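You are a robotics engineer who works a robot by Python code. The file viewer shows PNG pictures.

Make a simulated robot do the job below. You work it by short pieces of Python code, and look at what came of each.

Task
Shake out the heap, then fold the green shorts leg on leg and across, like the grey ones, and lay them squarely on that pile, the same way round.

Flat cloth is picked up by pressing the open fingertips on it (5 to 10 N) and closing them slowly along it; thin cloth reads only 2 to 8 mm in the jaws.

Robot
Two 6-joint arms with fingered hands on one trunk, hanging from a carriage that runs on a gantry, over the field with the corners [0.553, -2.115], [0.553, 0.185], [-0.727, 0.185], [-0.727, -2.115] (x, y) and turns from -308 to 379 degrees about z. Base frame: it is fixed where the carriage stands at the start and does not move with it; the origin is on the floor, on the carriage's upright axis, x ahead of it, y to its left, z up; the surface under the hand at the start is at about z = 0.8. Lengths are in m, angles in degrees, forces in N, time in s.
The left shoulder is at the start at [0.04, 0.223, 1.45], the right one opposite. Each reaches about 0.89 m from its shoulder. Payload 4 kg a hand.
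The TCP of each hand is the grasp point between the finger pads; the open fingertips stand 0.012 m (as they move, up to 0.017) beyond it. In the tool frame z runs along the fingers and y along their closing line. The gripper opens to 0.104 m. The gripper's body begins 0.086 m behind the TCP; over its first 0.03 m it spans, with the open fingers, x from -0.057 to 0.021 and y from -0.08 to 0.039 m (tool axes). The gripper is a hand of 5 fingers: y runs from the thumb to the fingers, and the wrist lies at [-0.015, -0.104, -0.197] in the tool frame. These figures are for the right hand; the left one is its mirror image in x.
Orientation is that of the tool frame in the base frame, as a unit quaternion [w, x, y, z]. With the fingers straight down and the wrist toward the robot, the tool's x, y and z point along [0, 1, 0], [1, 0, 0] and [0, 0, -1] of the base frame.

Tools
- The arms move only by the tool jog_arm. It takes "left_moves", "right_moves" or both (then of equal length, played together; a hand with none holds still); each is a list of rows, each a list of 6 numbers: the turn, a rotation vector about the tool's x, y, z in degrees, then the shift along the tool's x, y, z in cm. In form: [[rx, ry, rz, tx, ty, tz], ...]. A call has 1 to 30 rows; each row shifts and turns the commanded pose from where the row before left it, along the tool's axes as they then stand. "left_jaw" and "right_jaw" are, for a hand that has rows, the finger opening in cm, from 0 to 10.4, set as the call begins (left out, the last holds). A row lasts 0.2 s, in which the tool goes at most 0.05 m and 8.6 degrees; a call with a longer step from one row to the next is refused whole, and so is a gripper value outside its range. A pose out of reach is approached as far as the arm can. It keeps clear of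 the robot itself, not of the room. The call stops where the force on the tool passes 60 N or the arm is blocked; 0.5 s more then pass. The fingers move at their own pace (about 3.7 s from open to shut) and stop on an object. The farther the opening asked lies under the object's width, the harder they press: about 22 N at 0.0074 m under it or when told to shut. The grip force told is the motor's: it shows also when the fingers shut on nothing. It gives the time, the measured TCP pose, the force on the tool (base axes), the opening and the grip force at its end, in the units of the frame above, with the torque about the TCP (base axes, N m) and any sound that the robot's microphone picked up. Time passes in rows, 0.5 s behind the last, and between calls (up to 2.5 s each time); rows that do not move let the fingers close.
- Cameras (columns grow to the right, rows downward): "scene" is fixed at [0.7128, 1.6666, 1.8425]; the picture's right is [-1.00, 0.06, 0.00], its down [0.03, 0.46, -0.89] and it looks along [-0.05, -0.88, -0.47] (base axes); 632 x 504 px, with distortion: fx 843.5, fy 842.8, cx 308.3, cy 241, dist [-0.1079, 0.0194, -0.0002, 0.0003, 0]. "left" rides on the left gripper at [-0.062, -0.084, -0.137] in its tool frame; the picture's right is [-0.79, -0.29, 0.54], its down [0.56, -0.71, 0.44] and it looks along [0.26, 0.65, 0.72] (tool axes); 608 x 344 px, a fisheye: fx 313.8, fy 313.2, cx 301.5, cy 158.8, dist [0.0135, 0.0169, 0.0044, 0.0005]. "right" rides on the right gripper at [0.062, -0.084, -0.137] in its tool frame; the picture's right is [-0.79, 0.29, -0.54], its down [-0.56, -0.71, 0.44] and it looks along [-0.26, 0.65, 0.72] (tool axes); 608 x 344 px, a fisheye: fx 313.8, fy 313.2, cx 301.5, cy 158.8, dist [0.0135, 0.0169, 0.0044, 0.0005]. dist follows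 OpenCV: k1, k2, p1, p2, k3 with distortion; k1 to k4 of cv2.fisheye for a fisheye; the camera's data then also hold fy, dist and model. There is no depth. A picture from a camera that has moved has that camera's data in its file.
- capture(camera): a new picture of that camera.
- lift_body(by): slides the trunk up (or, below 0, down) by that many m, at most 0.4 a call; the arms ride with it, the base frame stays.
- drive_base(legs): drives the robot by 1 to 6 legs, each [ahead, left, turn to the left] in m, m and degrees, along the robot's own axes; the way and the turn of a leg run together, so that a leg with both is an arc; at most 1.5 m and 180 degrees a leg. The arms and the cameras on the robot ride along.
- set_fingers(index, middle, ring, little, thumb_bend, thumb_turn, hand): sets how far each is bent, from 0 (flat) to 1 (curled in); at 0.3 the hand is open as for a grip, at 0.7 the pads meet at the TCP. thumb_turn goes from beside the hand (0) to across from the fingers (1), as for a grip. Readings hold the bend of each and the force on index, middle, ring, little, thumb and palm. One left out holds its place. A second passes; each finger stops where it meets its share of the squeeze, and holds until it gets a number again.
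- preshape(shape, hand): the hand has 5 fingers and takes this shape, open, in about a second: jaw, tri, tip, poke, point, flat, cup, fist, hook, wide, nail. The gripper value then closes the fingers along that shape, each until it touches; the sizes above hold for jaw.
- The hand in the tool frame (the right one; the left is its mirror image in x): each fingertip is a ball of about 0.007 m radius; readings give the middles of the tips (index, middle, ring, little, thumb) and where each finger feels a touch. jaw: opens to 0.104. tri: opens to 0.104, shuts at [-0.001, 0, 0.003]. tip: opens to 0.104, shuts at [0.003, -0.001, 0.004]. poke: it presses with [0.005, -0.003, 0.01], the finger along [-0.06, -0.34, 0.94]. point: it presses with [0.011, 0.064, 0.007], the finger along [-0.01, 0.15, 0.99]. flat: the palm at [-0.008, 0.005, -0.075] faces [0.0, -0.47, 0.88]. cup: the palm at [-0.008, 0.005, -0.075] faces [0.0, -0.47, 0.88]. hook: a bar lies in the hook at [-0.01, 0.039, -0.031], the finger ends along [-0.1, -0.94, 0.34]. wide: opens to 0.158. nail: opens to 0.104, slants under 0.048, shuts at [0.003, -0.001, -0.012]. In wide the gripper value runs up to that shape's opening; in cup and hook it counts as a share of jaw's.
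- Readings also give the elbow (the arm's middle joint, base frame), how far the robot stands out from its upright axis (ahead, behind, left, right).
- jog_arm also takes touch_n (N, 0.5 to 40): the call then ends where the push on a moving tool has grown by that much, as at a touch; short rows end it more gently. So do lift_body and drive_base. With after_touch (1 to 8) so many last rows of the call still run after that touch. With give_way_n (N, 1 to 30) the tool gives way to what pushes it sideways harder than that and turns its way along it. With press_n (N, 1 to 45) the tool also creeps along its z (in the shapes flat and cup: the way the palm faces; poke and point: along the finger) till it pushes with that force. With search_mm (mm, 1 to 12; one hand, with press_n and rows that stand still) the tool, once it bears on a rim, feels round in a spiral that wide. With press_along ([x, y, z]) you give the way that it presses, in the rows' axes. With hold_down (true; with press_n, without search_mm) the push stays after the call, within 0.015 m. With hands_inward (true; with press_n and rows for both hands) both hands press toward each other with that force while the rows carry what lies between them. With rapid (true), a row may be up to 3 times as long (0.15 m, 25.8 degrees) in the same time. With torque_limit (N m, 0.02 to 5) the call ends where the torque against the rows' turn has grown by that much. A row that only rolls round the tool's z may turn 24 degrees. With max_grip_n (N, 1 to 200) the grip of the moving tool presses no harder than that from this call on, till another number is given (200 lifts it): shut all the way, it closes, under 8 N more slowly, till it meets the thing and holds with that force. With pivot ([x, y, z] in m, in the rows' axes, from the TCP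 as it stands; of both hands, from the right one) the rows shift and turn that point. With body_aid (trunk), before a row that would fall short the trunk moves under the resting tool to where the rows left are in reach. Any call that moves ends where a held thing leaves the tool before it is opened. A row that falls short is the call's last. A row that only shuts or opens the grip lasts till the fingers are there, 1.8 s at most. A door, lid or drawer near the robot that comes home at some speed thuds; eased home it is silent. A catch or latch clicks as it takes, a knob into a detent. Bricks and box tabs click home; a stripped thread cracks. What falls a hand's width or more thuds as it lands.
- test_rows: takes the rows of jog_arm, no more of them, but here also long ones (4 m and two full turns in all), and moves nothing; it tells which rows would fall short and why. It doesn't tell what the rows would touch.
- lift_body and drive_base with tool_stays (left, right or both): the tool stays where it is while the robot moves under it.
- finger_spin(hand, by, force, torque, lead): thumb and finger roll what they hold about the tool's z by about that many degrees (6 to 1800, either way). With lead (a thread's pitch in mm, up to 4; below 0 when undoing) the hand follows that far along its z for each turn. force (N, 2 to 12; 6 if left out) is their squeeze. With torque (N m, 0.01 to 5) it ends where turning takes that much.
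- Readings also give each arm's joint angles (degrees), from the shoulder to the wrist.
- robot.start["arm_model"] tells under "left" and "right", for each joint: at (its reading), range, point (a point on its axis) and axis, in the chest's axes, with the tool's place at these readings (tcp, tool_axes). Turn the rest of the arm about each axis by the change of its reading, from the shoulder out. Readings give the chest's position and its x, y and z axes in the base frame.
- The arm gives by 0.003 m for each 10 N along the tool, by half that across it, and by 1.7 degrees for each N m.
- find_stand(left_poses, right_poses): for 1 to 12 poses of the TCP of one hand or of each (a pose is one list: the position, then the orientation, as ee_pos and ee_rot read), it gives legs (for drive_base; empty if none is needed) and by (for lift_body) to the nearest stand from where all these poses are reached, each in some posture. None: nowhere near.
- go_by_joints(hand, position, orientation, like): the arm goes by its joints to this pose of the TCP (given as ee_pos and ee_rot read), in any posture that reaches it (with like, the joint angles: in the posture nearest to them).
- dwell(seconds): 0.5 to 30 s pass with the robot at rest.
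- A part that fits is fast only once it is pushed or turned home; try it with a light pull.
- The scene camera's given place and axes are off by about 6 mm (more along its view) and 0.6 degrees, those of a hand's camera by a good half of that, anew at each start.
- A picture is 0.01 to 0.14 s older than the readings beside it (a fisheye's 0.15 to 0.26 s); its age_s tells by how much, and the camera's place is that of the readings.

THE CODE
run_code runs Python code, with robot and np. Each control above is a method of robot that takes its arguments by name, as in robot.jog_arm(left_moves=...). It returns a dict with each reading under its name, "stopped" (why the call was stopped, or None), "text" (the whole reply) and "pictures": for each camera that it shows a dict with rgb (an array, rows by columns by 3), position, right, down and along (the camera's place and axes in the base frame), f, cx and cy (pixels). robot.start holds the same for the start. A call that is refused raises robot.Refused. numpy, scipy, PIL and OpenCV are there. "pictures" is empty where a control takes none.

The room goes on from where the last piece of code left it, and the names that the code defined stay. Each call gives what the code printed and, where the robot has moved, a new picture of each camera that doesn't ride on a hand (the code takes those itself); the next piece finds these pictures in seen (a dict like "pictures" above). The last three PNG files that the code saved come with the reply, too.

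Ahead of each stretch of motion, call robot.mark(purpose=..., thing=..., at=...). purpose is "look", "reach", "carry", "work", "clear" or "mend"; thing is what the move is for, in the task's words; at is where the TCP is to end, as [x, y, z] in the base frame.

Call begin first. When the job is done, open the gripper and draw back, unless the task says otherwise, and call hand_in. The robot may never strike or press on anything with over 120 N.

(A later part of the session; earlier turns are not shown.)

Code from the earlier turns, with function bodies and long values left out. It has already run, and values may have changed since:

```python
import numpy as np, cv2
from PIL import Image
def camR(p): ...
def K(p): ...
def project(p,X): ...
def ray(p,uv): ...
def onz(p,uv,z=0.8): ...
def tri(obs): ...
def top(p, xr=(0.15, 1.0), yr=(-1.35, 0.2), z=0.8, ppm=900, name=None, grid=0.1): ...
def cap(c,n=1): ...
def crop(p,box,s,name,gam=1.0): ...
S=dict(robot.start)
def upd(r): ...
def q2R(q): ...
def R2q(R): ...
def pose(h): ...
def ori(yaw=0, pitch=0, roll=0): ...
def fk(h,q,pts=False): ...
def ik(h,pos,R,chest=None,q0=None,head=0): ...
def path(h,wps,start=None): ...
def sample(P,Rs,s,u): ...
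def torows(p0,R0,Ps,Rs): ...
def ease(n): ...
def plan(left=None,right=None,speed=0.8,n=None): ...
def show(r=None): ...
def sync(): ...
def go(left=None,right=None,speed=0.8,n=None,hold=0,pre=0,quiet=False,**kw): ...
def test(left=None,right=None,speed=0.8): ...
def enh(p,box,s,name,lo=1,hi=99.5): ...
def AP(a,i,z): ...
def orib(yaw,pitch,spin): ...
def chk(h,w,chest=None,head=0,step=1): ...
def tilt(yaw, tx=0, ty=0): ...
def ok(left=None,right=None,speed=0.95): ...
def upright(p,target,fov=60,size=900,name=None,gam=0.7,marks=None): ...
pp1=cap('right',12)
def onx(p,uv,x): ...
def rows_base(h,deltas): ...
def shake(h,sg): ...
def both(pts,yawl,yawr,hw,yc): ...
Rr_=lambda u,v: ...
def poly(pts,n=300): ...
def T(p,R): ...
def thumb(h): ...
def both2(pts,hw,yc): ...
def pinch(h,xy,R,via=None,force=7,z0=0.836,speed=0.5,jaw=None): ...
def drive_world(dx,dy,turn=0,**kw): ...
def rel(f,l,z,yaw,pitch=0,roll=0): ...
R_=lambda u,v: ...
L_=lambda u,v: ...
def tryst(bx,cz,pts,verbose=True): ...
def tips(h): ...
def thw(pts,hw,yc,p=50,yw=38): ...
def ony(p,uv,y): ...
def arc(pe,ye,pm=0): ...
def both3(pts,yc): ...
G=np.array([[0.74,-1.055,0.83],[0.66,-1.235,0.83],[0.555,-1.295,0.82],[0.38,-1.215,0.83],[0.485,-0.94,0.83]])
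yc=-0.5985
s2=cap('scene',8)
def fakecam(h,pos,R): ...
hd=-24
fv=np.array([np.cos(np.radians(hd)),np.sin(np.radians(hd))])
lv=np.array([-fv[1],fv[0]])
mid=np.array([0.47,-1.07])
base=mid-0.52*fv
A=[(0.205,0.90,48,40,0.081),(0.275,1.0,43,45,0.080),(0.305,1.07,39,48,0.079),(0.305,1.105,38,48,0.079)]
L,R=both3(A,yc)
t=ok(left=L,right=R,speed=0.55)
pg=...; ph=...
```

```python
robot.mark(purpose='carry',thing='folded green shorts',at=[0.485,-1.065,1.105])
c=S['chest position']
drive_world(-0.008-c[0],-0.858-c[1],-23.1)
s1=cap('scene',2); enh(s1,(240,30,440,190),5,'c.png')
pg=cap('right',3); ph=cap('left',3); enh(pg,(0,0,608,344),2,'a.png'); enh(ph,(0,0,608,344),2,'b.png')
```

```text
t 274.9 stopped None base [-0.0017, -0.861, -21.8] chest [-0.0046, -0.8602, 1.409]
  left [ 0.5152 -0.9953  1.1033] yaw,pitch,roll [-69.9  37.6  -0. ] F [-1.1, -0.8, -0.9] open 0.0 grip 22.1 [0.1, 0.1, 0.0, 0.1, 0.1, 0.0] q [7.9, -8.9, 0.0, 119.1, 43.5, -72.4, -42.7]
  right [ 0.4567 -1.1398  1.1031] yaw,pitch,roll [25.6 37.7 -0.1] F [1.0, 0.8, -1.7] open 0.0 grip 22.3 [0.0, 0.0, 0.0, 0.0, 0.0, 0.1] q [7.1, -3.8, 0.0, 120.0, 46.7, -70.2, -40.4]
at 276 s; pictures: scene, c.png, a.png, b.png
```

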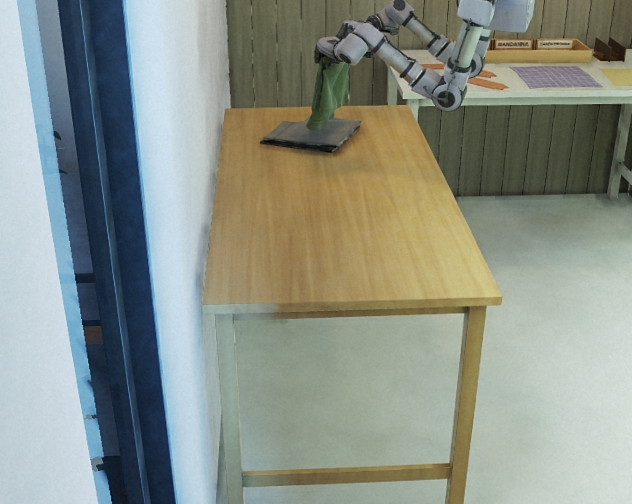

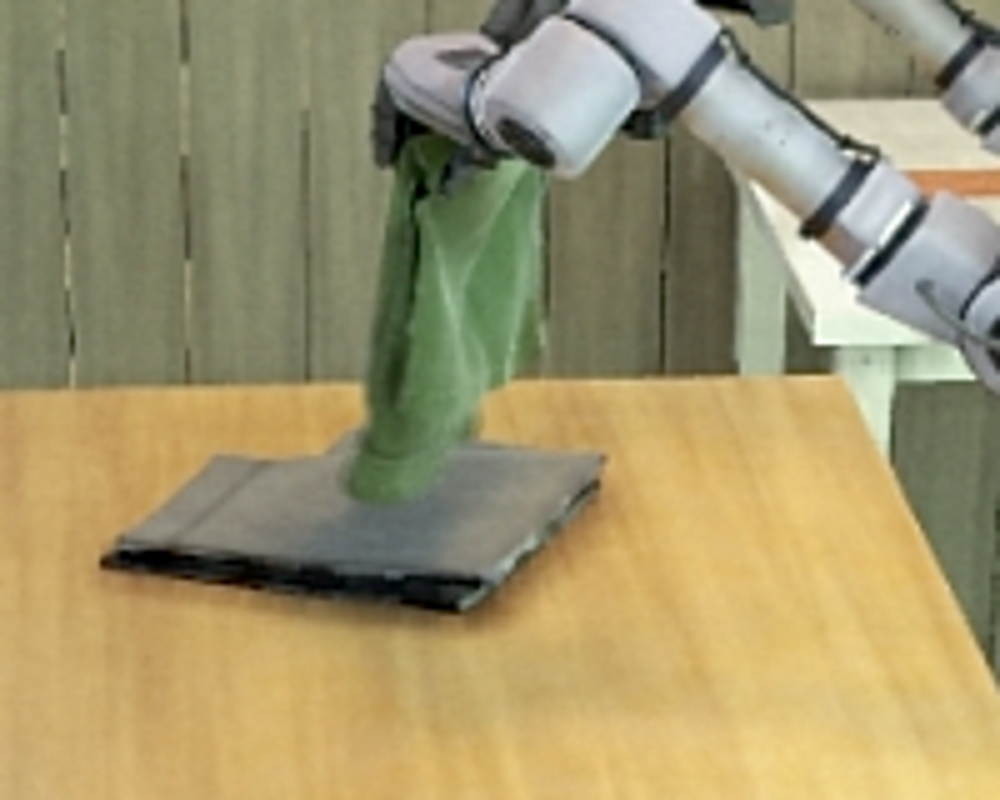

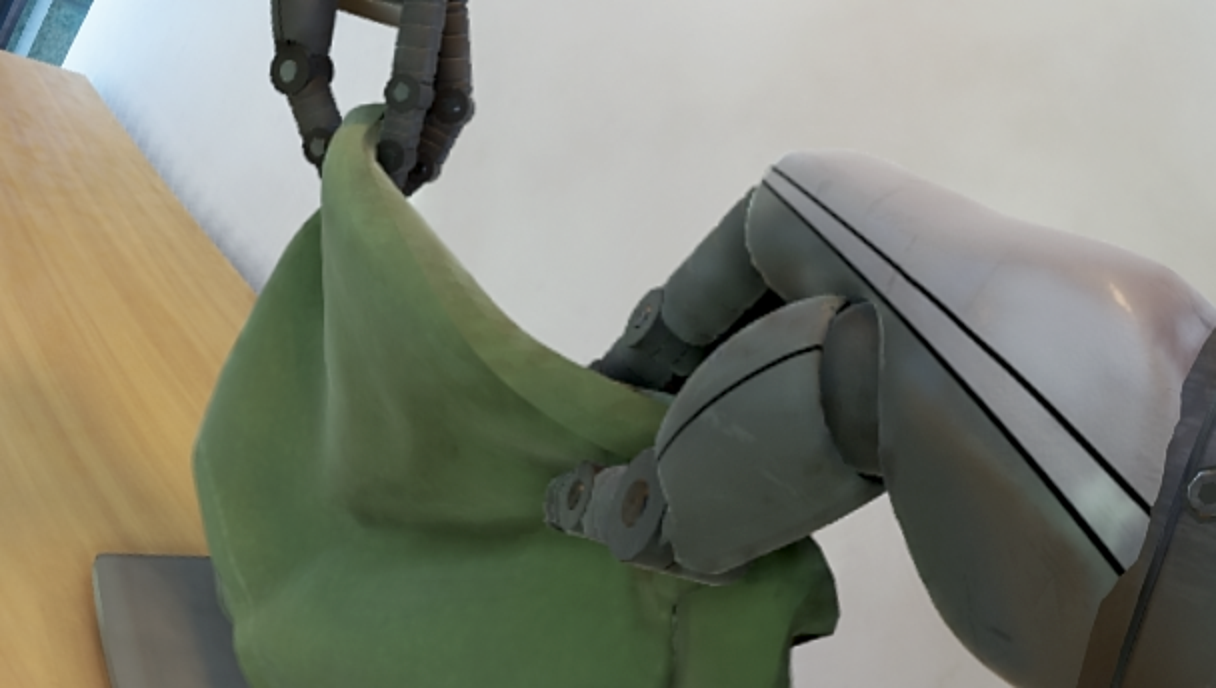

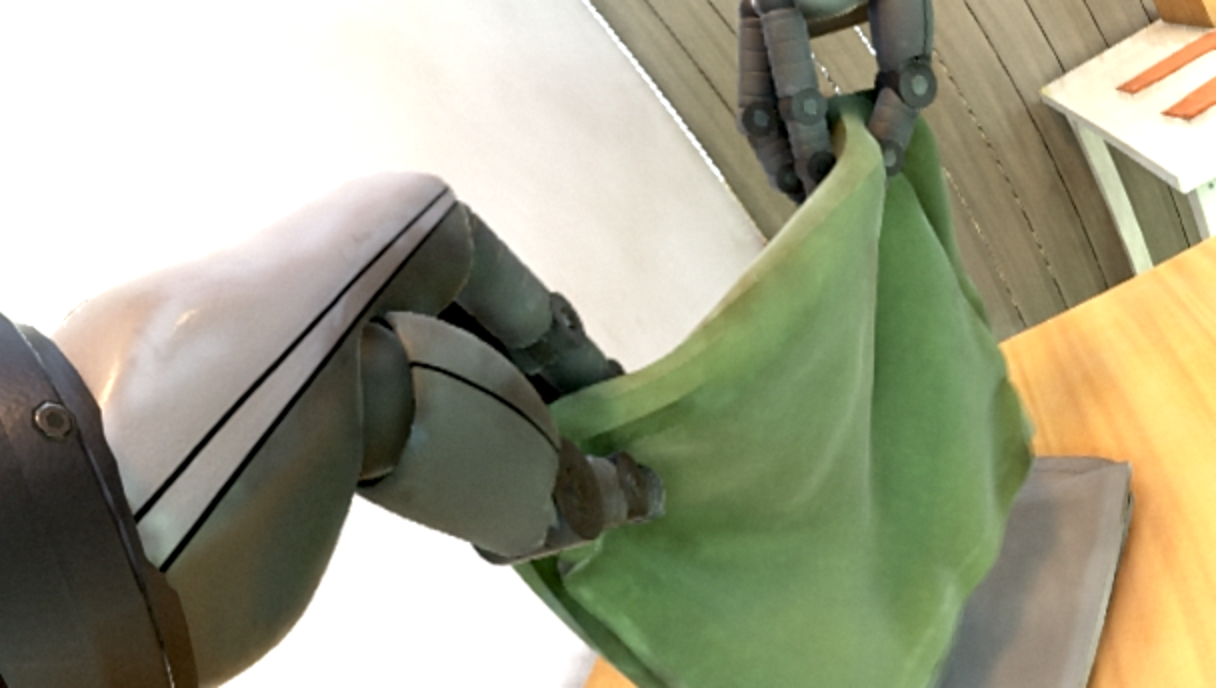

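```python
qr,ql=pg,ph
crop(qr,(20,250,140,344),7,'a.png',1.0); crop(ql,(490,210,608,344),6,'b.png',1.0)
for z in (0.815,0.82,0.83,0.84):
    print(z,np.round(onz(qr,(48.5,278.5),z),3),np.round(onz(qr,(103,279),z),3),np.round(onz(qr,(56,343),z),3),'|',np.round(onz(ql,(564.5,231),z),3),np.round(onz(ql,(546,343),z),3))
uvp=project(pp1,np.array([[0.38,-1.212,0.83]]))[0]; print(uvp)
print(tri([(ql,(564.5,231)),(pp1,uvp)]))
sc_=lambda u,v:(250+u/9,100+v/9)
print(tri([(ql,(564.5,231)),(s1,sc_(1000,190))]))
print(tri([(qr,(48.5,278.5)),(s1,sc_(780,412))]))
A_=top(qr,(0.3,0.85),(-1.4,-0.85),z=0.825,ppm=1300,grid=0.05);B_=top(ql,(0.3,0.85),(-1.4,-0.85),z=0.825,ppm=1300,grid=0.05);
W=Image.new('RGB',(1430,715));W.paste(A_,(0,0));W.paste(B_,(715,0));W.save('c.png')
```

```text
0.815 [[ 0.49  -0.961  0.815]] [[ 0.561 -0.989  0.815]] [[ 0.449 -1.037  0.815]] | [[ 0.381 -1.217  0.815]] [[ 0.439 -1.064  0.815]]
0.82 [[ 0.487 -0.964  0.82 ]] [[ 0.557 -0.992  0.82 ]] [[ 0.447 -1.039  0.82 ]] | [[ 0.382 -1.212  0.82 ]] [[ 0.438 -1.061  0.82 ]]
0.83 [[ 0.481 -0.969  0.83 ]] [[ 0.549 -0.996  0.83 ]] [[ 0.443 -1.042  0.83 ]] | [[ 0.382 -1.202  0.83 ]] [[ 0.437 -1.056  0.83 ]]
0.84 [[ 0.476 -0.975  0.84 ]] [[ 0.541 -1.001  0.84 ]] [[ 0.438 -1.045  0.84 ]] | [[ 0.383 -1.192  0.84 ]] [[ 0.437 -1.05   0.84 ]]
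[454.29110409  65.91855953]
(array([ 0.37915025, -1.22014114,  0.81569752]), [array([ 0.8, -2.3]), array([-0.7,  0.7])])
(array([ 0.36767435, -1.21681684,  0.81220554]), [array([ 9.5, -2.3]), array([-3.8, -0.4])])
(array([ 0.47489246, -0.9636263 ,  0.82049804]), [array([-8.2,  2.6]), array([-2.9, -1.3])])
at 276 s; pictures: a.png, b.png, c.png
```

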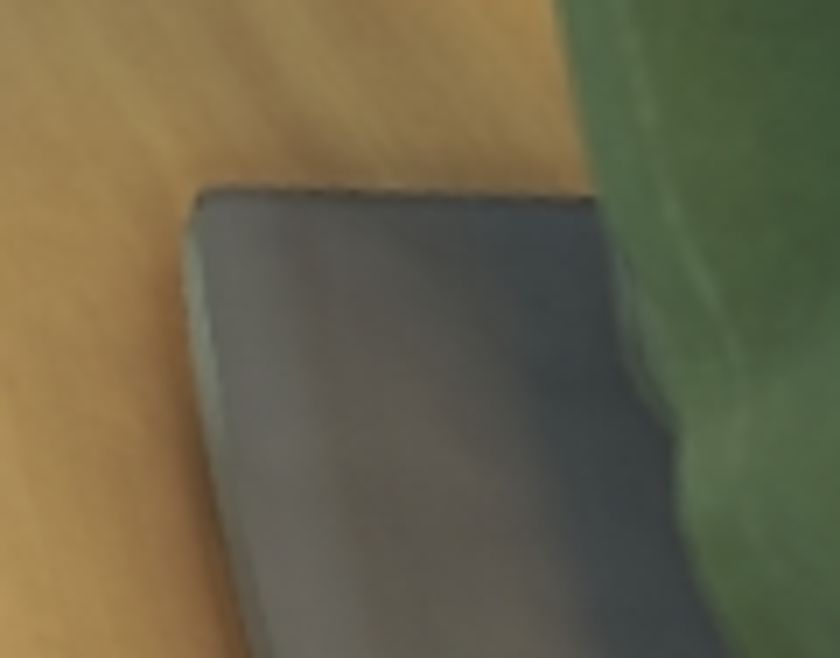

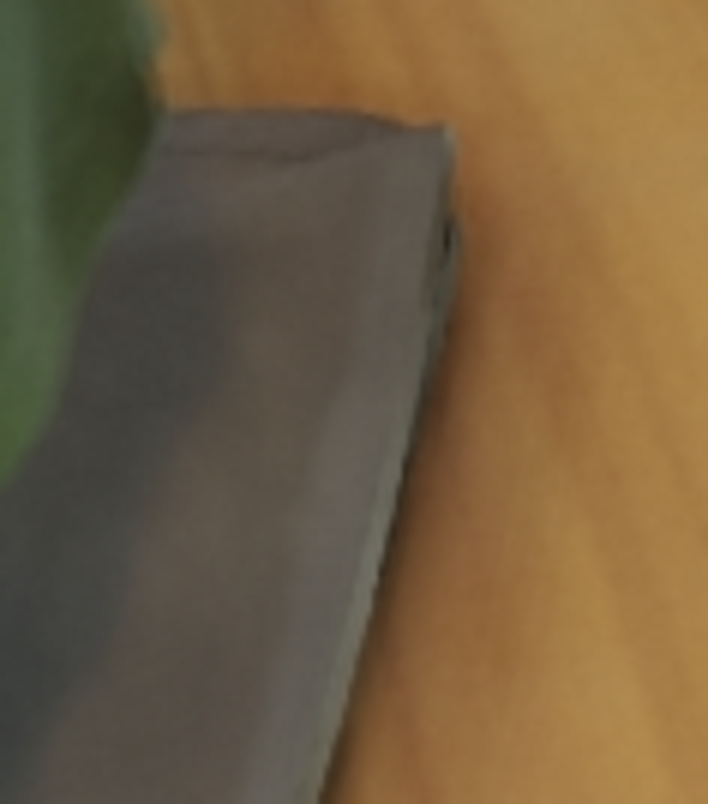

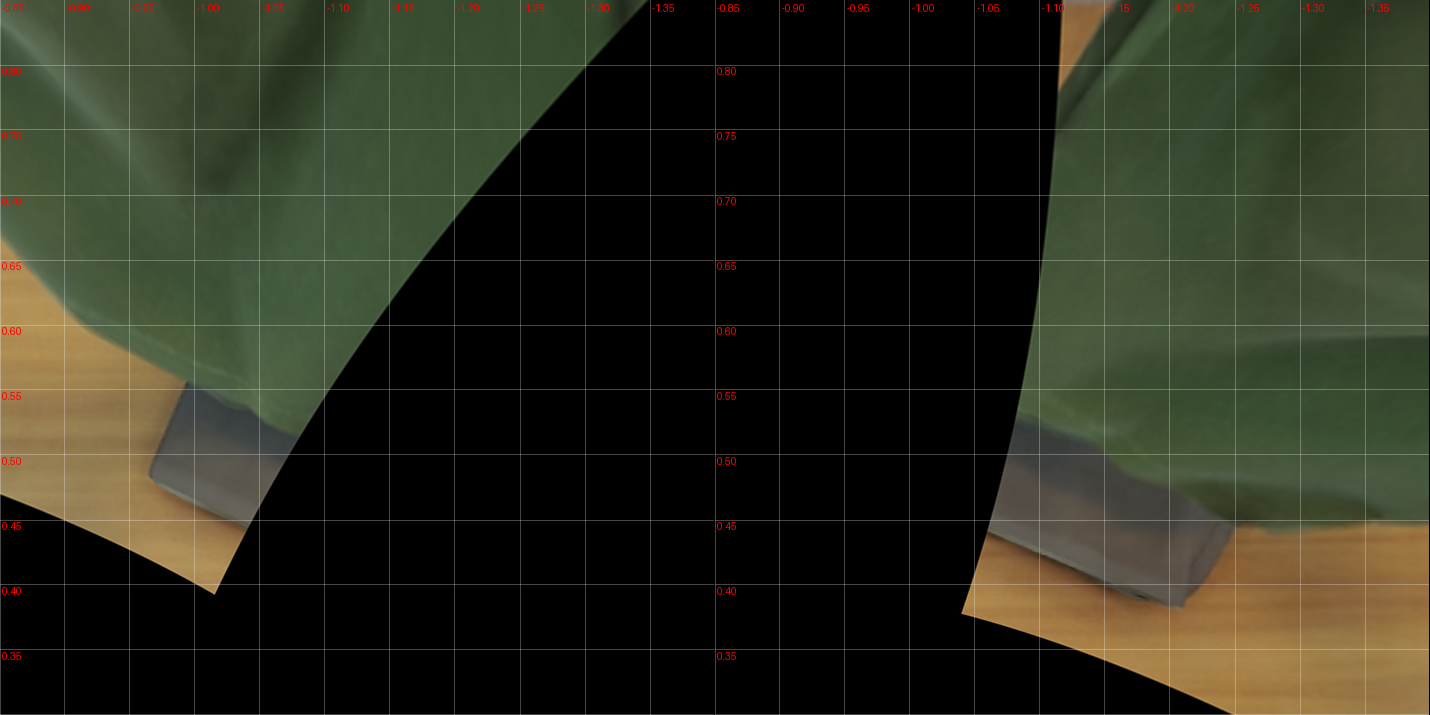

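```python
hd=-22.0;fv=np.array([np.cos(np.radians(hd)),np.sin(np.radians(hd))]);lv=np.array([-fv[1],fv[0]])
mid=np.array([0.4794,-1.0869])
def both4(pts,mid=None,dl=0):
    m=globals()['mid'] if mid is None else mid
    return ([(np.r_[m+s*fv+(w+dl)*lv,z],ori(hd-yw,p)) for s,z,p,yw,w in pts],[(np.r_[m+s*fv+(dl-w)*lv,z],ori(hd+yw,p)) for s,z,p,yw,w in pts])
A=[(0.13,1.10,39,42,0.080),(0.22,1.09,40,34,0.081),(0.255,1.065,40,32,0.081)]
B=[(0.24,1.035,42,32,0.081),(0.20,1.003,44,33,0.081),(0.16,0.975,46,35,0.081),(0.10,0.948,48,37,0.081)]
C=[(0.05,0.915,50,38,0.081),(0.015,0.878,50,38,0.081),(0,0.852,50,38,0.081)]
L,R=both4(A+B+C); t=ok(left=L,right=R); print(t)
if t=='OK':
    robot.mark(purpose='carry',thing='folded green shorts onto the grey pile',at=[float(mid[0]),float(mid[1]),0.852])
    L,R=both4(A); go(left=L,right=R,n=12,quiet=True)
    s0=cap('scene',1); enh(s0,(220,40,400,180),5,'a.png')
    L,R=both4(B); go(left=L,right=R,speed=0.4)
    s1=cap('scene',4); enh(s1,(240,70,380,170),7,'c.png')
    pg=cap('right',2); ph=cap('left',2)
    W=Image.new('RGB',(1216,1376)); W.paste(enh(pg,(0,0,608,344),2,'b.png'),(0,0)); W.paste(enh(ph,(0,0,608,344),2,'b.png'),(0,688)); W.save('b.png')
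```

```text
OK
11 rows
t 284.3 stopped None base [-0.0015, -0.8614, -21.8] chest [-0.0044, -0.8604, 1.409]
  left [ 0.6028 -1.0496  0.9482] yaw,pitch,roll [-58.8  47.7   0. ] F [-1.5, -0.6, -0.6] open 0.0 grip 22.1 [0.0, 0.0, 0.1, 0.0, 0.0, 0.1] q [15.3, -5.6, 0.0, 76.3, 73.4, -36.4, -80.1]
  right [ 0.5414 -1.1986  0.9477] yaw,pitch,roll [14.9 47.9  0. ] F [1.4, 0.6, -1.9] open 0.0 grip 22.3 [0.0, 0.0, 0.0, 0.0, 0.0, 0.0] q [14.6, 2.5, 0.0, 77.3, 81.5, -37.8, -80.1]
at 284 s; pictures: scene, a.png, c.png, b.png
```

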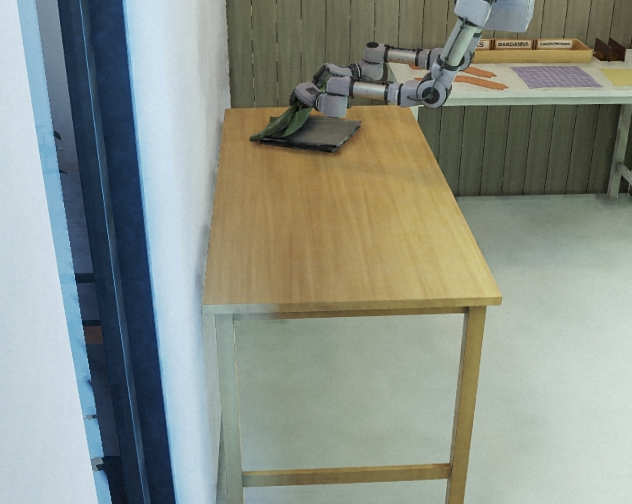

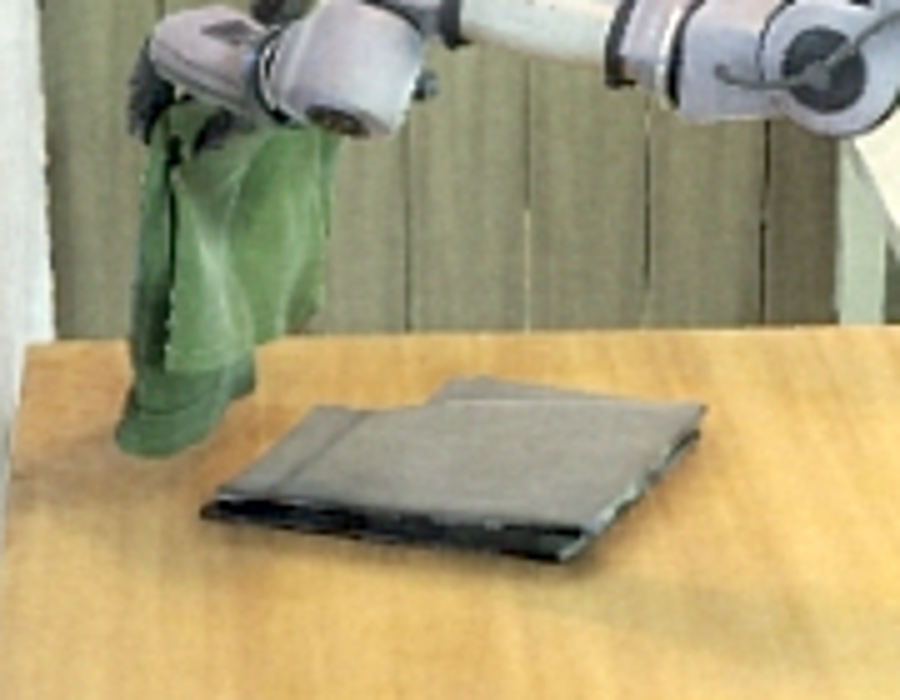

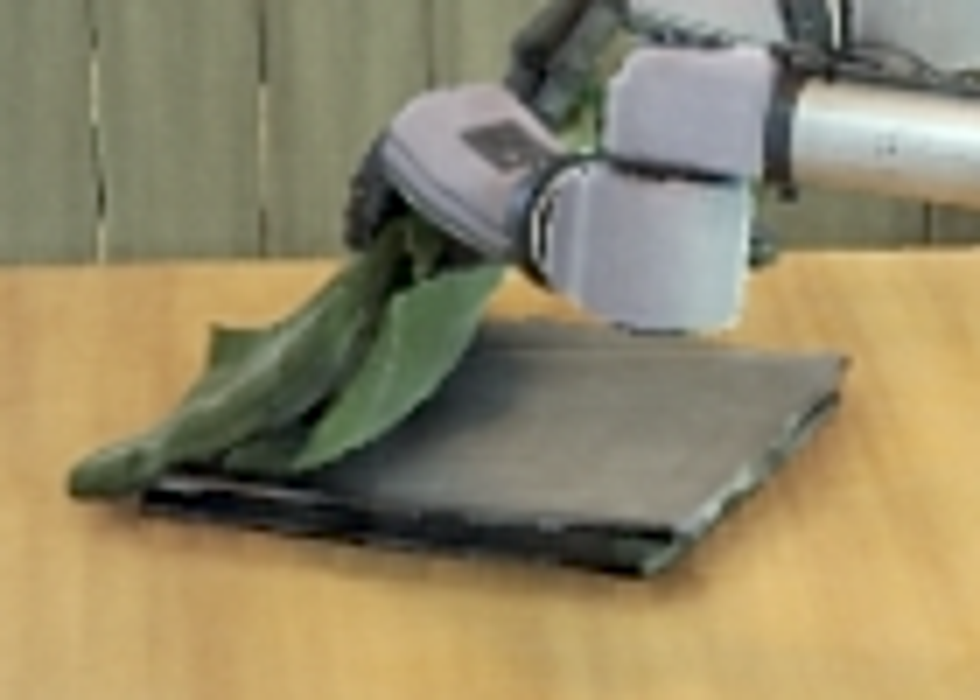

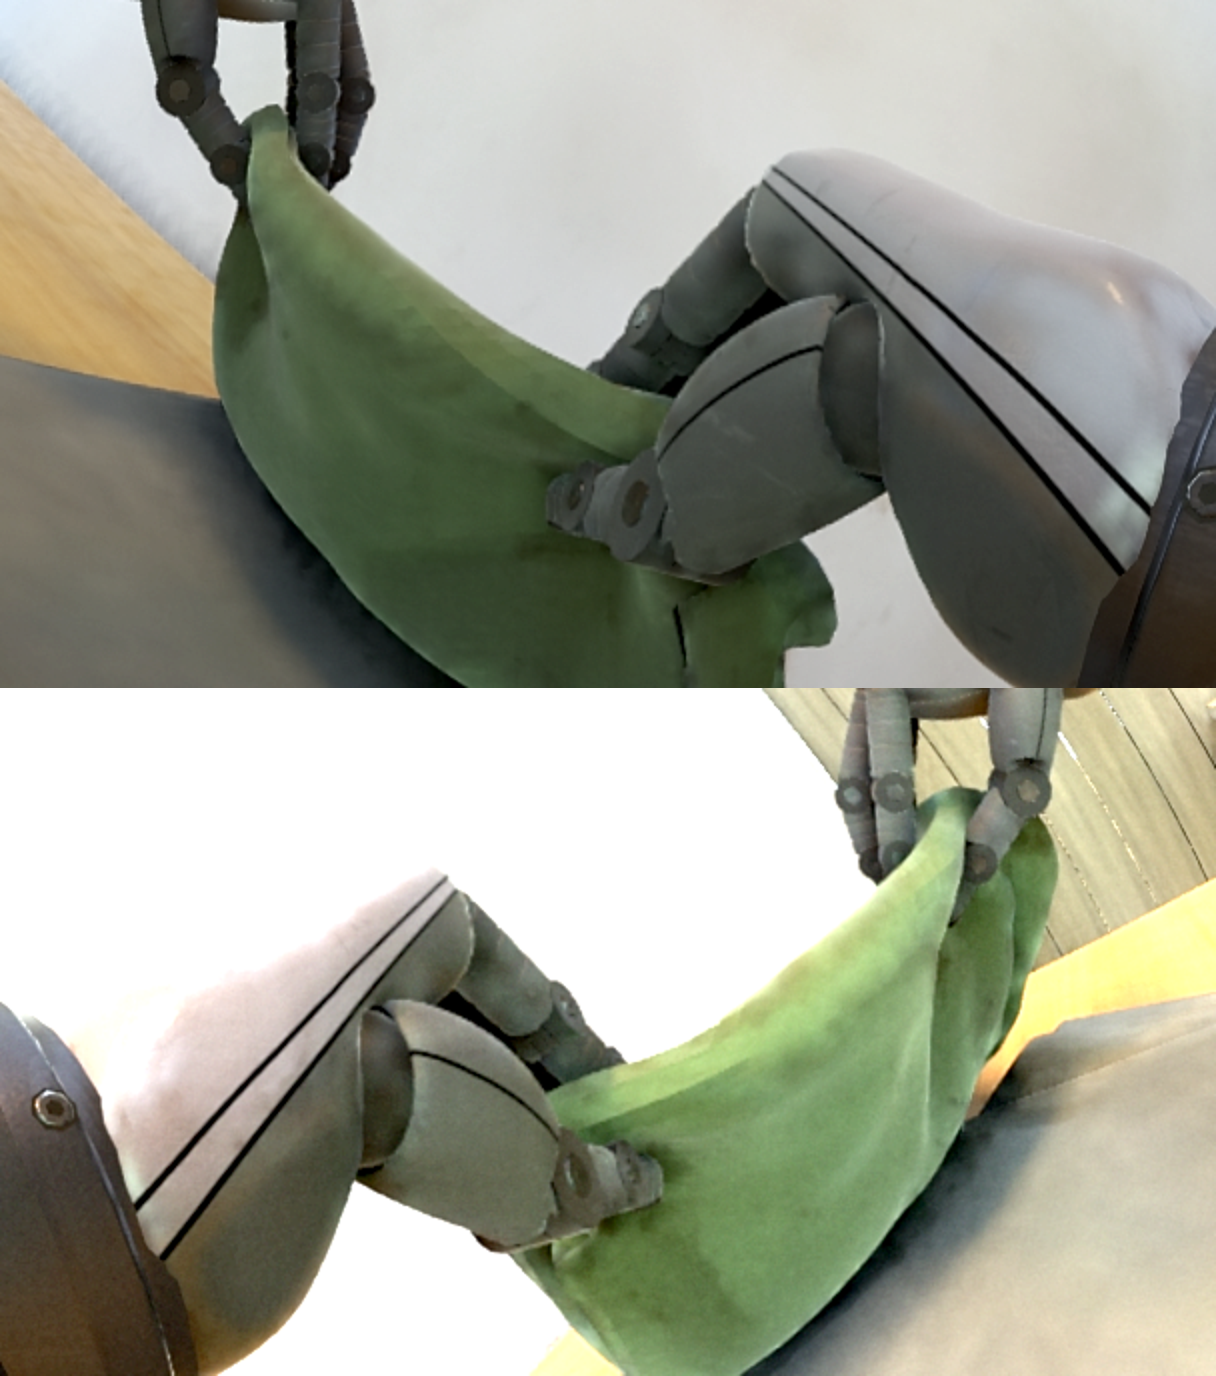

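```python
robot.mark(purpose='carry',thing='folded green shorts onto the grey pile',at=[float(mid[0]),float(mid[1]),0.858])
L,R=both4([(0.052,0.915,50,38,0.081),(0.020,0.882,50,38,0.081),(0.007,0.86,50,38,0.081)])
go(left=L,right=R,speed=0.35)
s1=cap('scene',6); enh(s1,(240,80,380,170),7,'c.png')
top(s1,(0.3,0.85),(-1.4,-0.85),z=0.83,ppm=1400,name='a.png',grid=0.05)
pg=cap('right',2); ph=cap('left',2)
W=Image.new('RGB',(1216,1376)); W.paste(enh(pg,(0,0,608,344),2,'b.png'),(0,0)); W.paste(enh(ph,(0,0,608,344),2,'b.png'),(0,688)); W.save('b.png')
```

```text
9 rows
t 287.1 stopped None base [-0.0015, -0.8614, -21.8] chest [-0.0041, -0.8606, 1.409]
  left [ 0.5166 -1.0144  0.8605] yaw,pitch,roll [-60.1  49.9   0. ] F [-0.4, -0.6, -0.1] open 0.0 grip 22.3 [0.0, 0.0, 0.0, 0.0, 0.0, 0.0] q [5.0, -1.6, 0.0, 71.4, 100.6, -38.8, -107.9]
  right [ 0.4554 -1.1645  0.8597] yaw,pitch,roll [15.9 49.8 -0.1] F [2.3, 0.2, -0.5] open 0.0 grip 22.1 [0.0, 0.0, 0.0, 0.0, 0.0, 0.1] q [4.6, 5.8, 0.0, 71.4, 107.5, -40.4, -107.8]
at 287 s; pictures: scene, c.png, a.png, b.png
```

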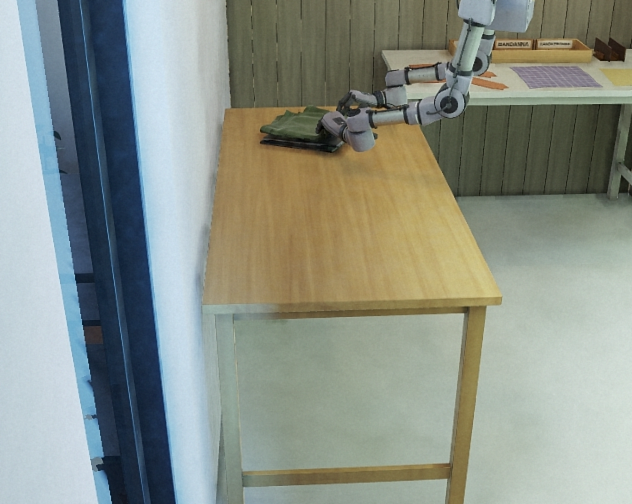

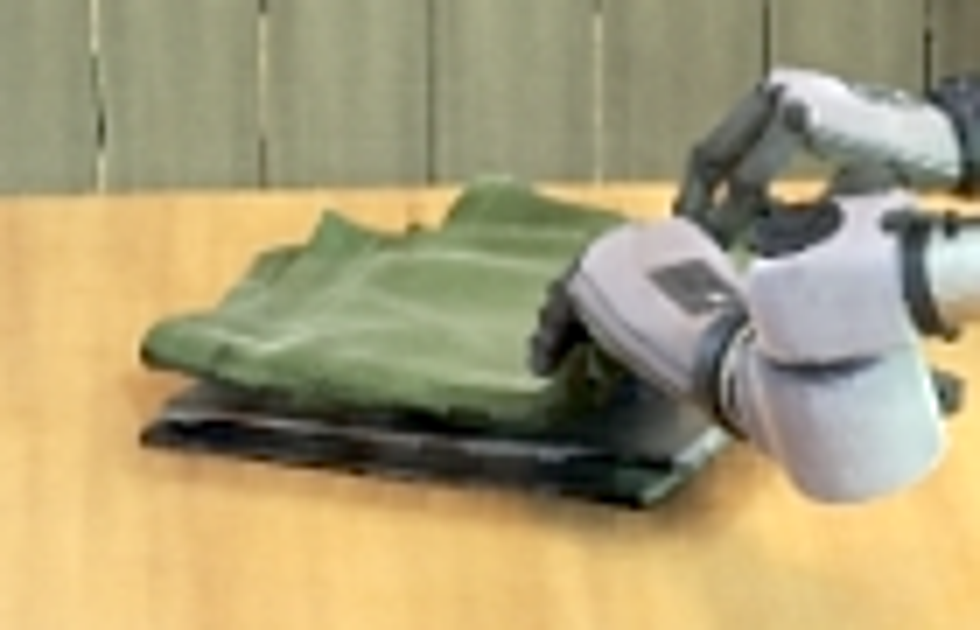

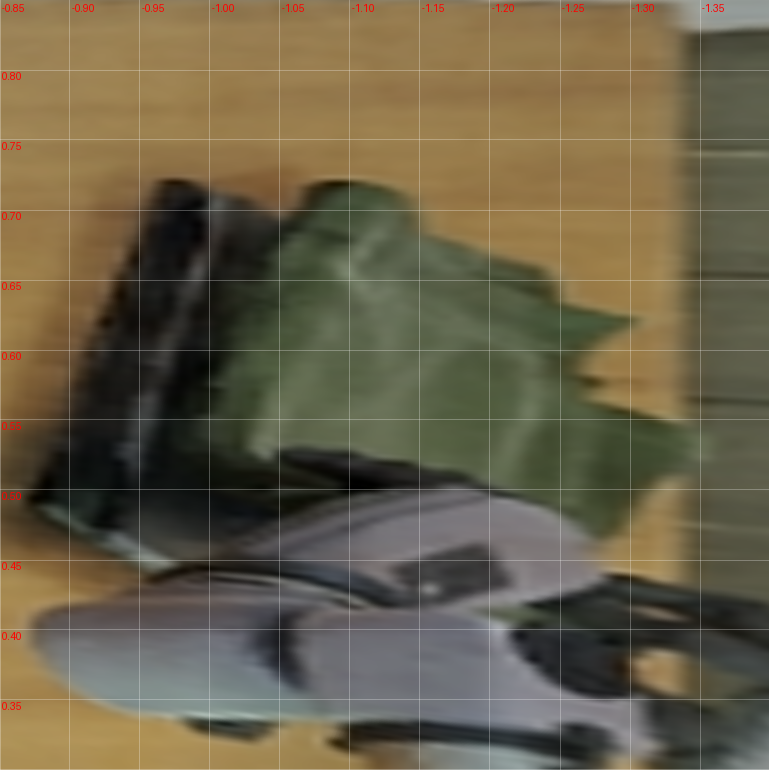

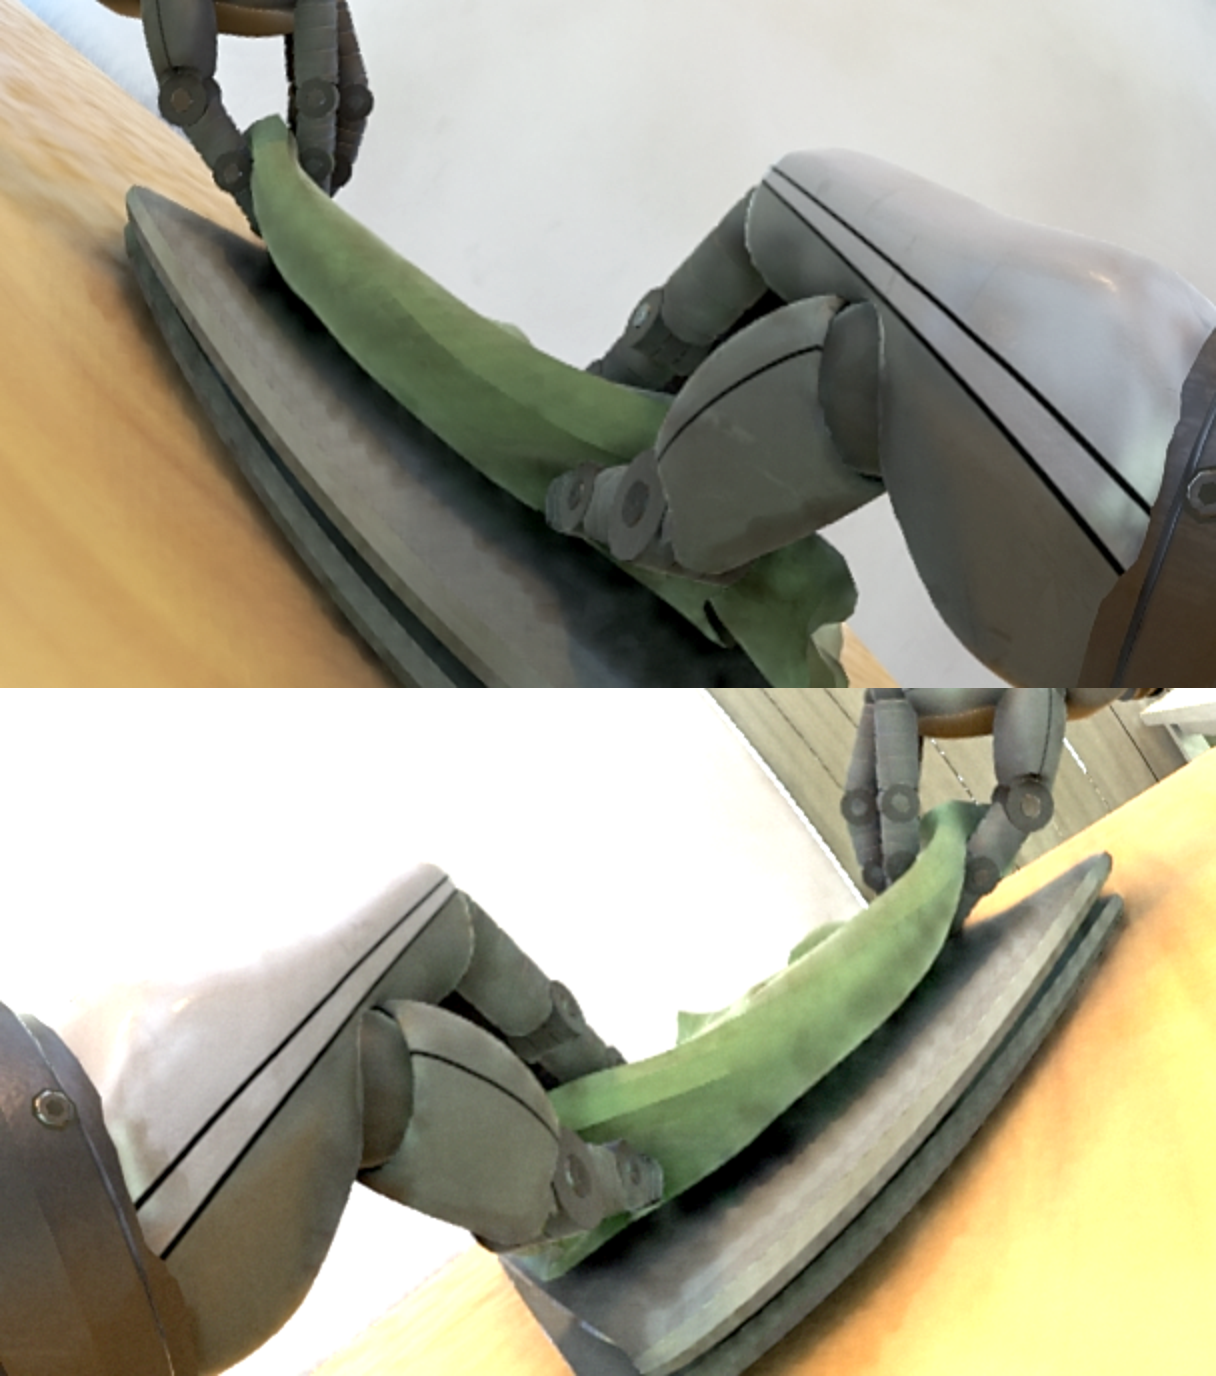

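```python
NL,e=tri([(qr,(48.5,278.5)),(pg,(67,94))]); print(NL,e)
NR,e=tri([(ql,(564.5,231)),(ph,(553.5,83.5))]); print(NR,e)
def loc(P): d=np.array(P)[:2]-mid; return np.round([d@fv,d@lv,P[2]],3)
print('grey NL,NR',loc(NL),loc(NR))
for h in ('left','right'): print(h,loc(pose(h)[0]),loc(tips(h)[4]))
print('green band right tip',[loc(x) for x in [tri([(ph,(340,162)),(s1,(240+325/7,80+212/7))])[0]]],tri([(ph,(340,162)),(s1,(240+325/7,80+212/7))])[1])
print('green fold left end (left cam)',[loc(onz(ph,(273,295),z)[0]) for z in (0.835,0.84,0.845,0.85)])
print('grey far corners (pp1)',loc([0.741,-1.058,0.825]),loc([0.66,-1.238,0.825]),loc([0.555,-1.297,0.82]))
for nm,uv in (('green far-left low',(240+148/7,80+362/7)),('green left mid',(240+350/7,80+405/7)),('green left near',(240+520/7,80+432/7)),('grey far-left top',(240+165/7,80+412/7)),('grey NL top',(240+672/7,80+462/7))):
    print(nm,[loc(onz(s1,uv,z)[0]+[0.011,-0.02,0]) for z in (0.825,0.83,0.84)])
enh(ph,(220,240,380,344),6,'a.png'); enh(pg,(300,240,460,344),6,'b.png')
```

```text
[ 0.48269228 -0.96679338  0.82672583] [array([-0.6, -0.2]), array([0.7, 0.4])]
[ 0.3816788  -1.21268289  0.81955659] [array([-0.,  0.]), array([ 0., -0.])]
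grey NL,NR [-0.042  0.113  0.827] [-0.043 -0.153  0.82 ]
left [0.007 0.081 0.86 ] [0.004 0.083 0.849]
right [ 0.007 -0.081  0.86 ] [ 0.002 -0.086  0.847]
green band right tip [array([ 0.175, -0.048,  0.865])] [array([0.3, 1.4]), array([ 0.1, -0.5])]
green fold left end (left cam) [array([0.023, 0.118, 0.835]), array([0.004, 0.119, 0.84 ]), array([-0.014,  0.121,  0.845]), array([-0.032,  0.122,  0.85 ])]
grey far corners (pp1) [0.232 0.125 0.825] [ 0.224 -0.072  0.825] [ 0.149 -0.166  0.82 ]
green far-left low [array([0.237, 0.073, 0.825]), array([0.232, 0.086, 0.83 ]), array([0.222, 0.111, 0.84 ])]
green left mid [array([0.123, 0.098, 0.825]), array([0.118, 0.11 , 0.83 ]), array([0.109, 0.135, 0.84 ])]
green left near [array([0.033, 0.106, 0.825]), array([0.029, 0.119, 0.83 ]), array([0.021, 0.143, 0.84 ])]
grey far-left top [array([0.204, 0.135, 0.825]), array([0.199, 0.148, 0.83 ]), array([0.189, 0.172, 0.84 ])]
grey NL top [array([-0.047,  0.121,  0.825]), array([-0.051,  0.133,  0.83 ]), array([-0.058,  0.158,  0.84 ])]
at 287 s; pictures: a.png, b.png
```

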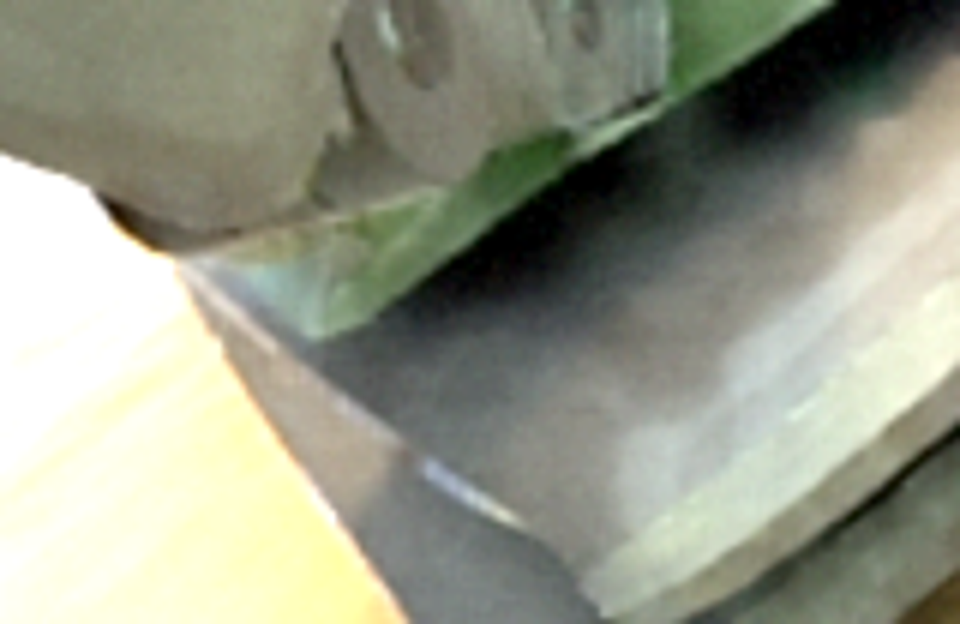

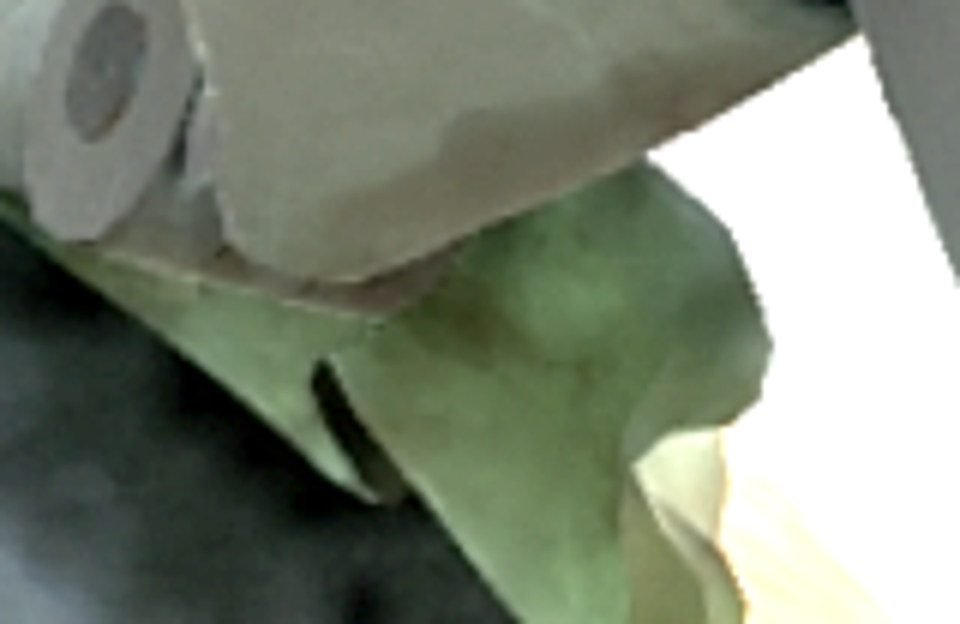

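```python
robot.mark(purpose='carry',thing='folded green shorts onto the grey pile',at=[float(mid[0]),float(mid[1]),0.85])
L=[(np.r_[mid-0.004*fv+0.082*lv,0.850],ori(hd-38,50))]; R=[(np.r_[mid-0.001*fv-0.080*lv,0.850],ori(hd+38,50))]
go(left=L,right=R,n=3,quiet=True)
robot.mark(purpose='clear',thing='folded green shorts',at=[float(mid[0]-0.08*fv[0]),float(mid[1]-0.08*fv[1]),0.88])
rows=[[0,0,0,0,0.29,0]]*11
r=upd(robot.jog_arm(left_moves=rows,right_moves=rows,left_jaw=6.4,right_jaw=6.4)); sync(); show(r)
for h in ('left','right'): print(h,loc(pose(h)[0]),loc(tips(h)[4]),loc(tips(h)[1]))
pg=cap('right',2); ph=cap('left',2)
W=Image.new('RGB',(1216,1376)); W.paste(enh(pg,(0,0,608,344),2,'b.png'),(0,0)); W.paste(enh(ph,(0,0,608,344),2,'b.png'),(0,688)); W.save('b.png')
```

```text
t 291.0 stopped None base [-0.0015, -0.8614, -21.8] chest [-0.0041, -0.8606, 1.409]
  left [ 0.5166 -1.0269  0.8756] yaw,pitch,roll [-60.1  49.9   0. ] F [-2.0, -0.1, 3.5] open 0.0695 grip 0.0 [0.1, 0.0, 0.1, 0.0, 3.4, 0.1] q [4.4, -3.6, 0.0, 75.1, 95.1, -37.9, -103.3]
  right [ 0.4677 -1.1546  0.8746] yaw,pitch,roll [16.1 50.   0. ] F [1.6, 0.6, 1.5] open 0.0698 grip 0.1 [0.0, 0.1, 0.0, 0.0, 2.5, 0.0] q [4.4, 3.8, 0.0, 74.9, 102.2, -39.1, -103.1]
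left [0.012 0.07  0.876] [-0.012  0.089  0.838] [0.041 0.06  0.903]
right [ 0.015 -0.067  0.875] [-0.008 -0.085  0.839] [ 0.042 -0.058  0.902]
at 291 s; pictures: scene, b.png
```

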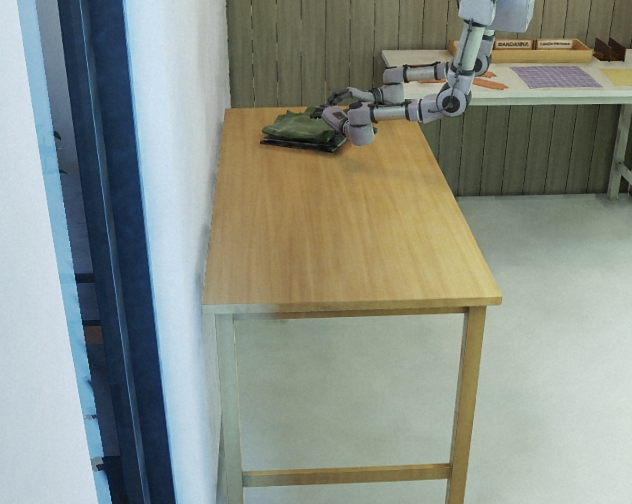

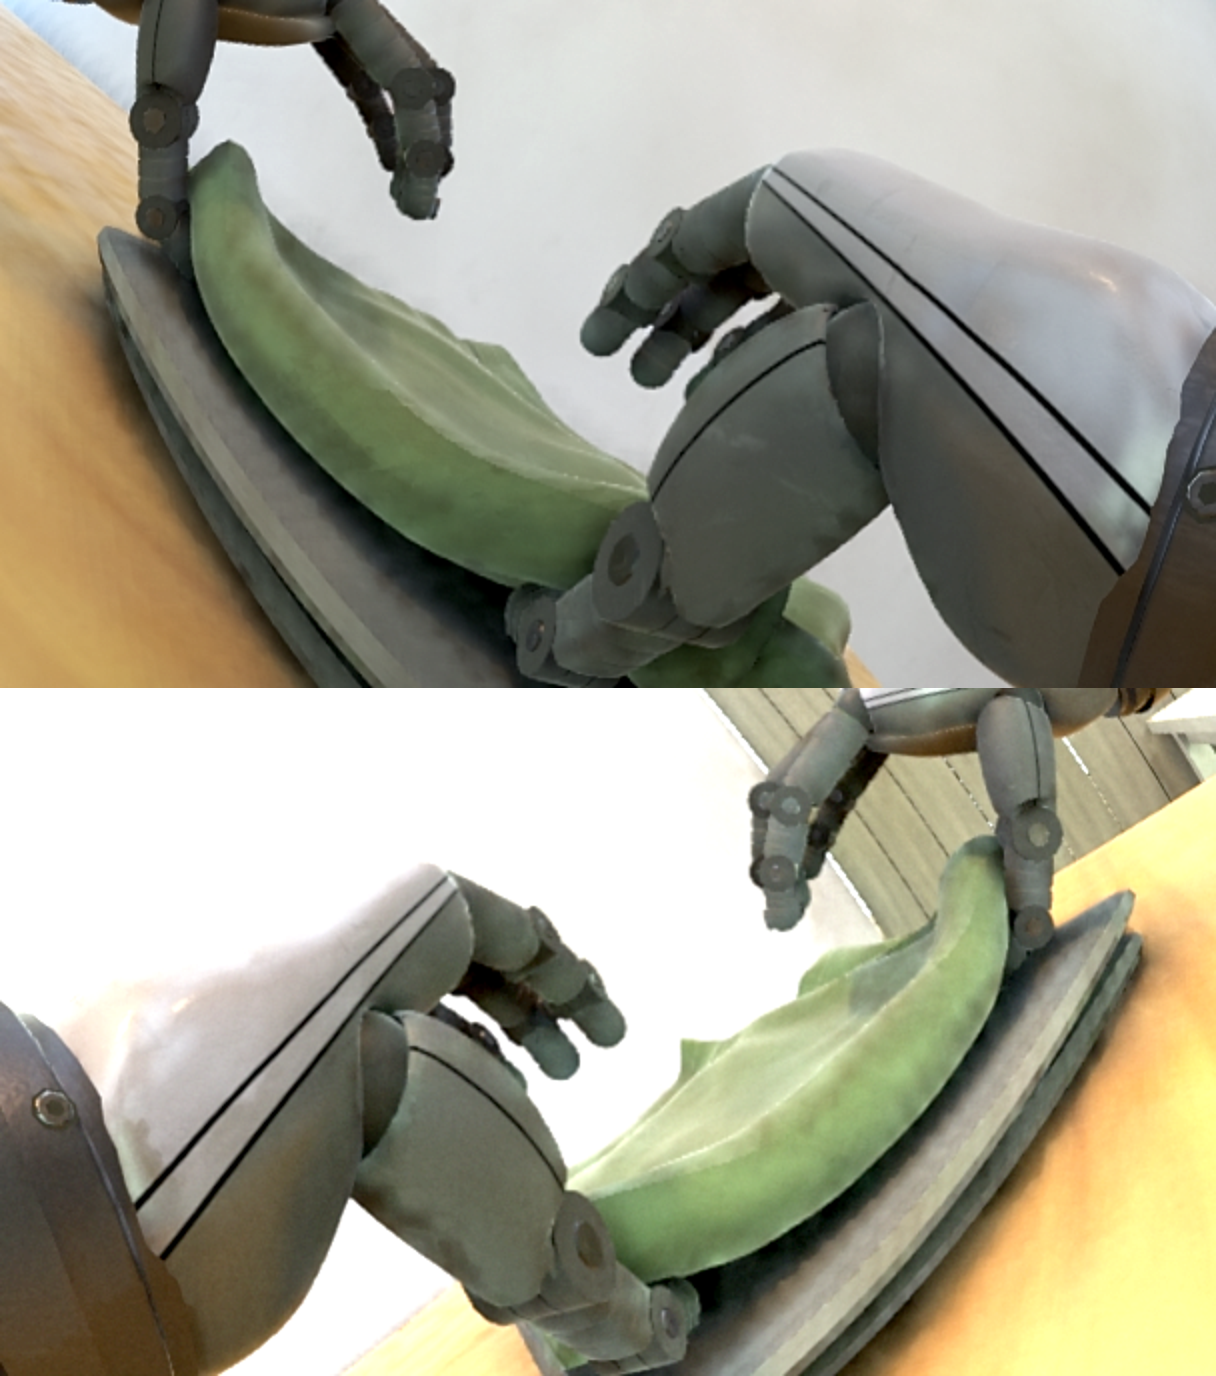

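```python
robot.mark(purpose='clear',thing='folded green shorts',at=[float(mid[0]),float(mid[1]),1.03])
A=[(0.0125,0.881,50,38,0.069)]
B=[(-0.03,0.880,50,38,0.071),(-0.062,0.882,50,38,0.075)]
C=[(-0.065,0.93,42,41,0.09),(0.0,1.0,24,46,0.12),(0.075,1.04,12,48,0.135)]
L,R=both4(A+B+C); t=ok(left=L,right=R); print(t)
if t=='OK':
    L,R=both4(A); go(left=L,right=R,n=1,quiet=True); print(S['left_force'],S['right_force'],S['left_finger forces'],S['right_finger forces'])
    L,R=both4(B); go(left=L,right=R,n=7,quiet=True)
    L,R=both4(C); go(left=L,right=R,speed=0.7)
    s1=cap('scene',6); enh(s1,(240,80,380,170),7,'c.png')
    pg=cap('right',4); ph=cap('left',4)
    top(pg,(0.3,0.85),(-1.4,-0.85),z=0.835,ppm=1500,name='a.png',grid=0.05)
    top(ph,(0.3,0.85),(-1.4,-0.85),z=0.835,ppm=1500,name='b.png',grid=0.05)
```

```text
OK
[-1.3, 0.5, 0.0] [0.5, -0.6, -0.9] [0.0, 0.0, 0.0, 0.0, 0.0, 0.0] [0.0, 0.0, 0.0, 0.0, 0.0, 0.0]
8 rows
t 296.3 stopped None base [-0.0015, -0.8614, -21.8] chest [-0.0044, -0.8604, 1.409]
  left [ 0.5997 -0.9893  1.0401] yaw,pitch,roll [-69.9  11.9   0.1] F [-0.3, 0.2, -0.1] open 0.0634 grip 0.1 [0.0, 0.0, 0.0, 0.0, 0.0, 0.1] q [27.2, -8.6, 0.0, 91.6, 26.0, -83.0, -41.5]
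  right [ 0.4985 -1.2395  1.0405] yaw,pitch,roll [25.9 12.1 -0. ] F [0.1, -0.1, -0.2] open 0.0634 grip 0.1 [0.1, 0.0, 0.0, 0.1, 0.1, 0.0] q [26.6, 1.2, 0.0, 93.1, 35.3, -83.3, -40.1]
at 296 s; pictures: scene, c.png, a.png, b.png
```

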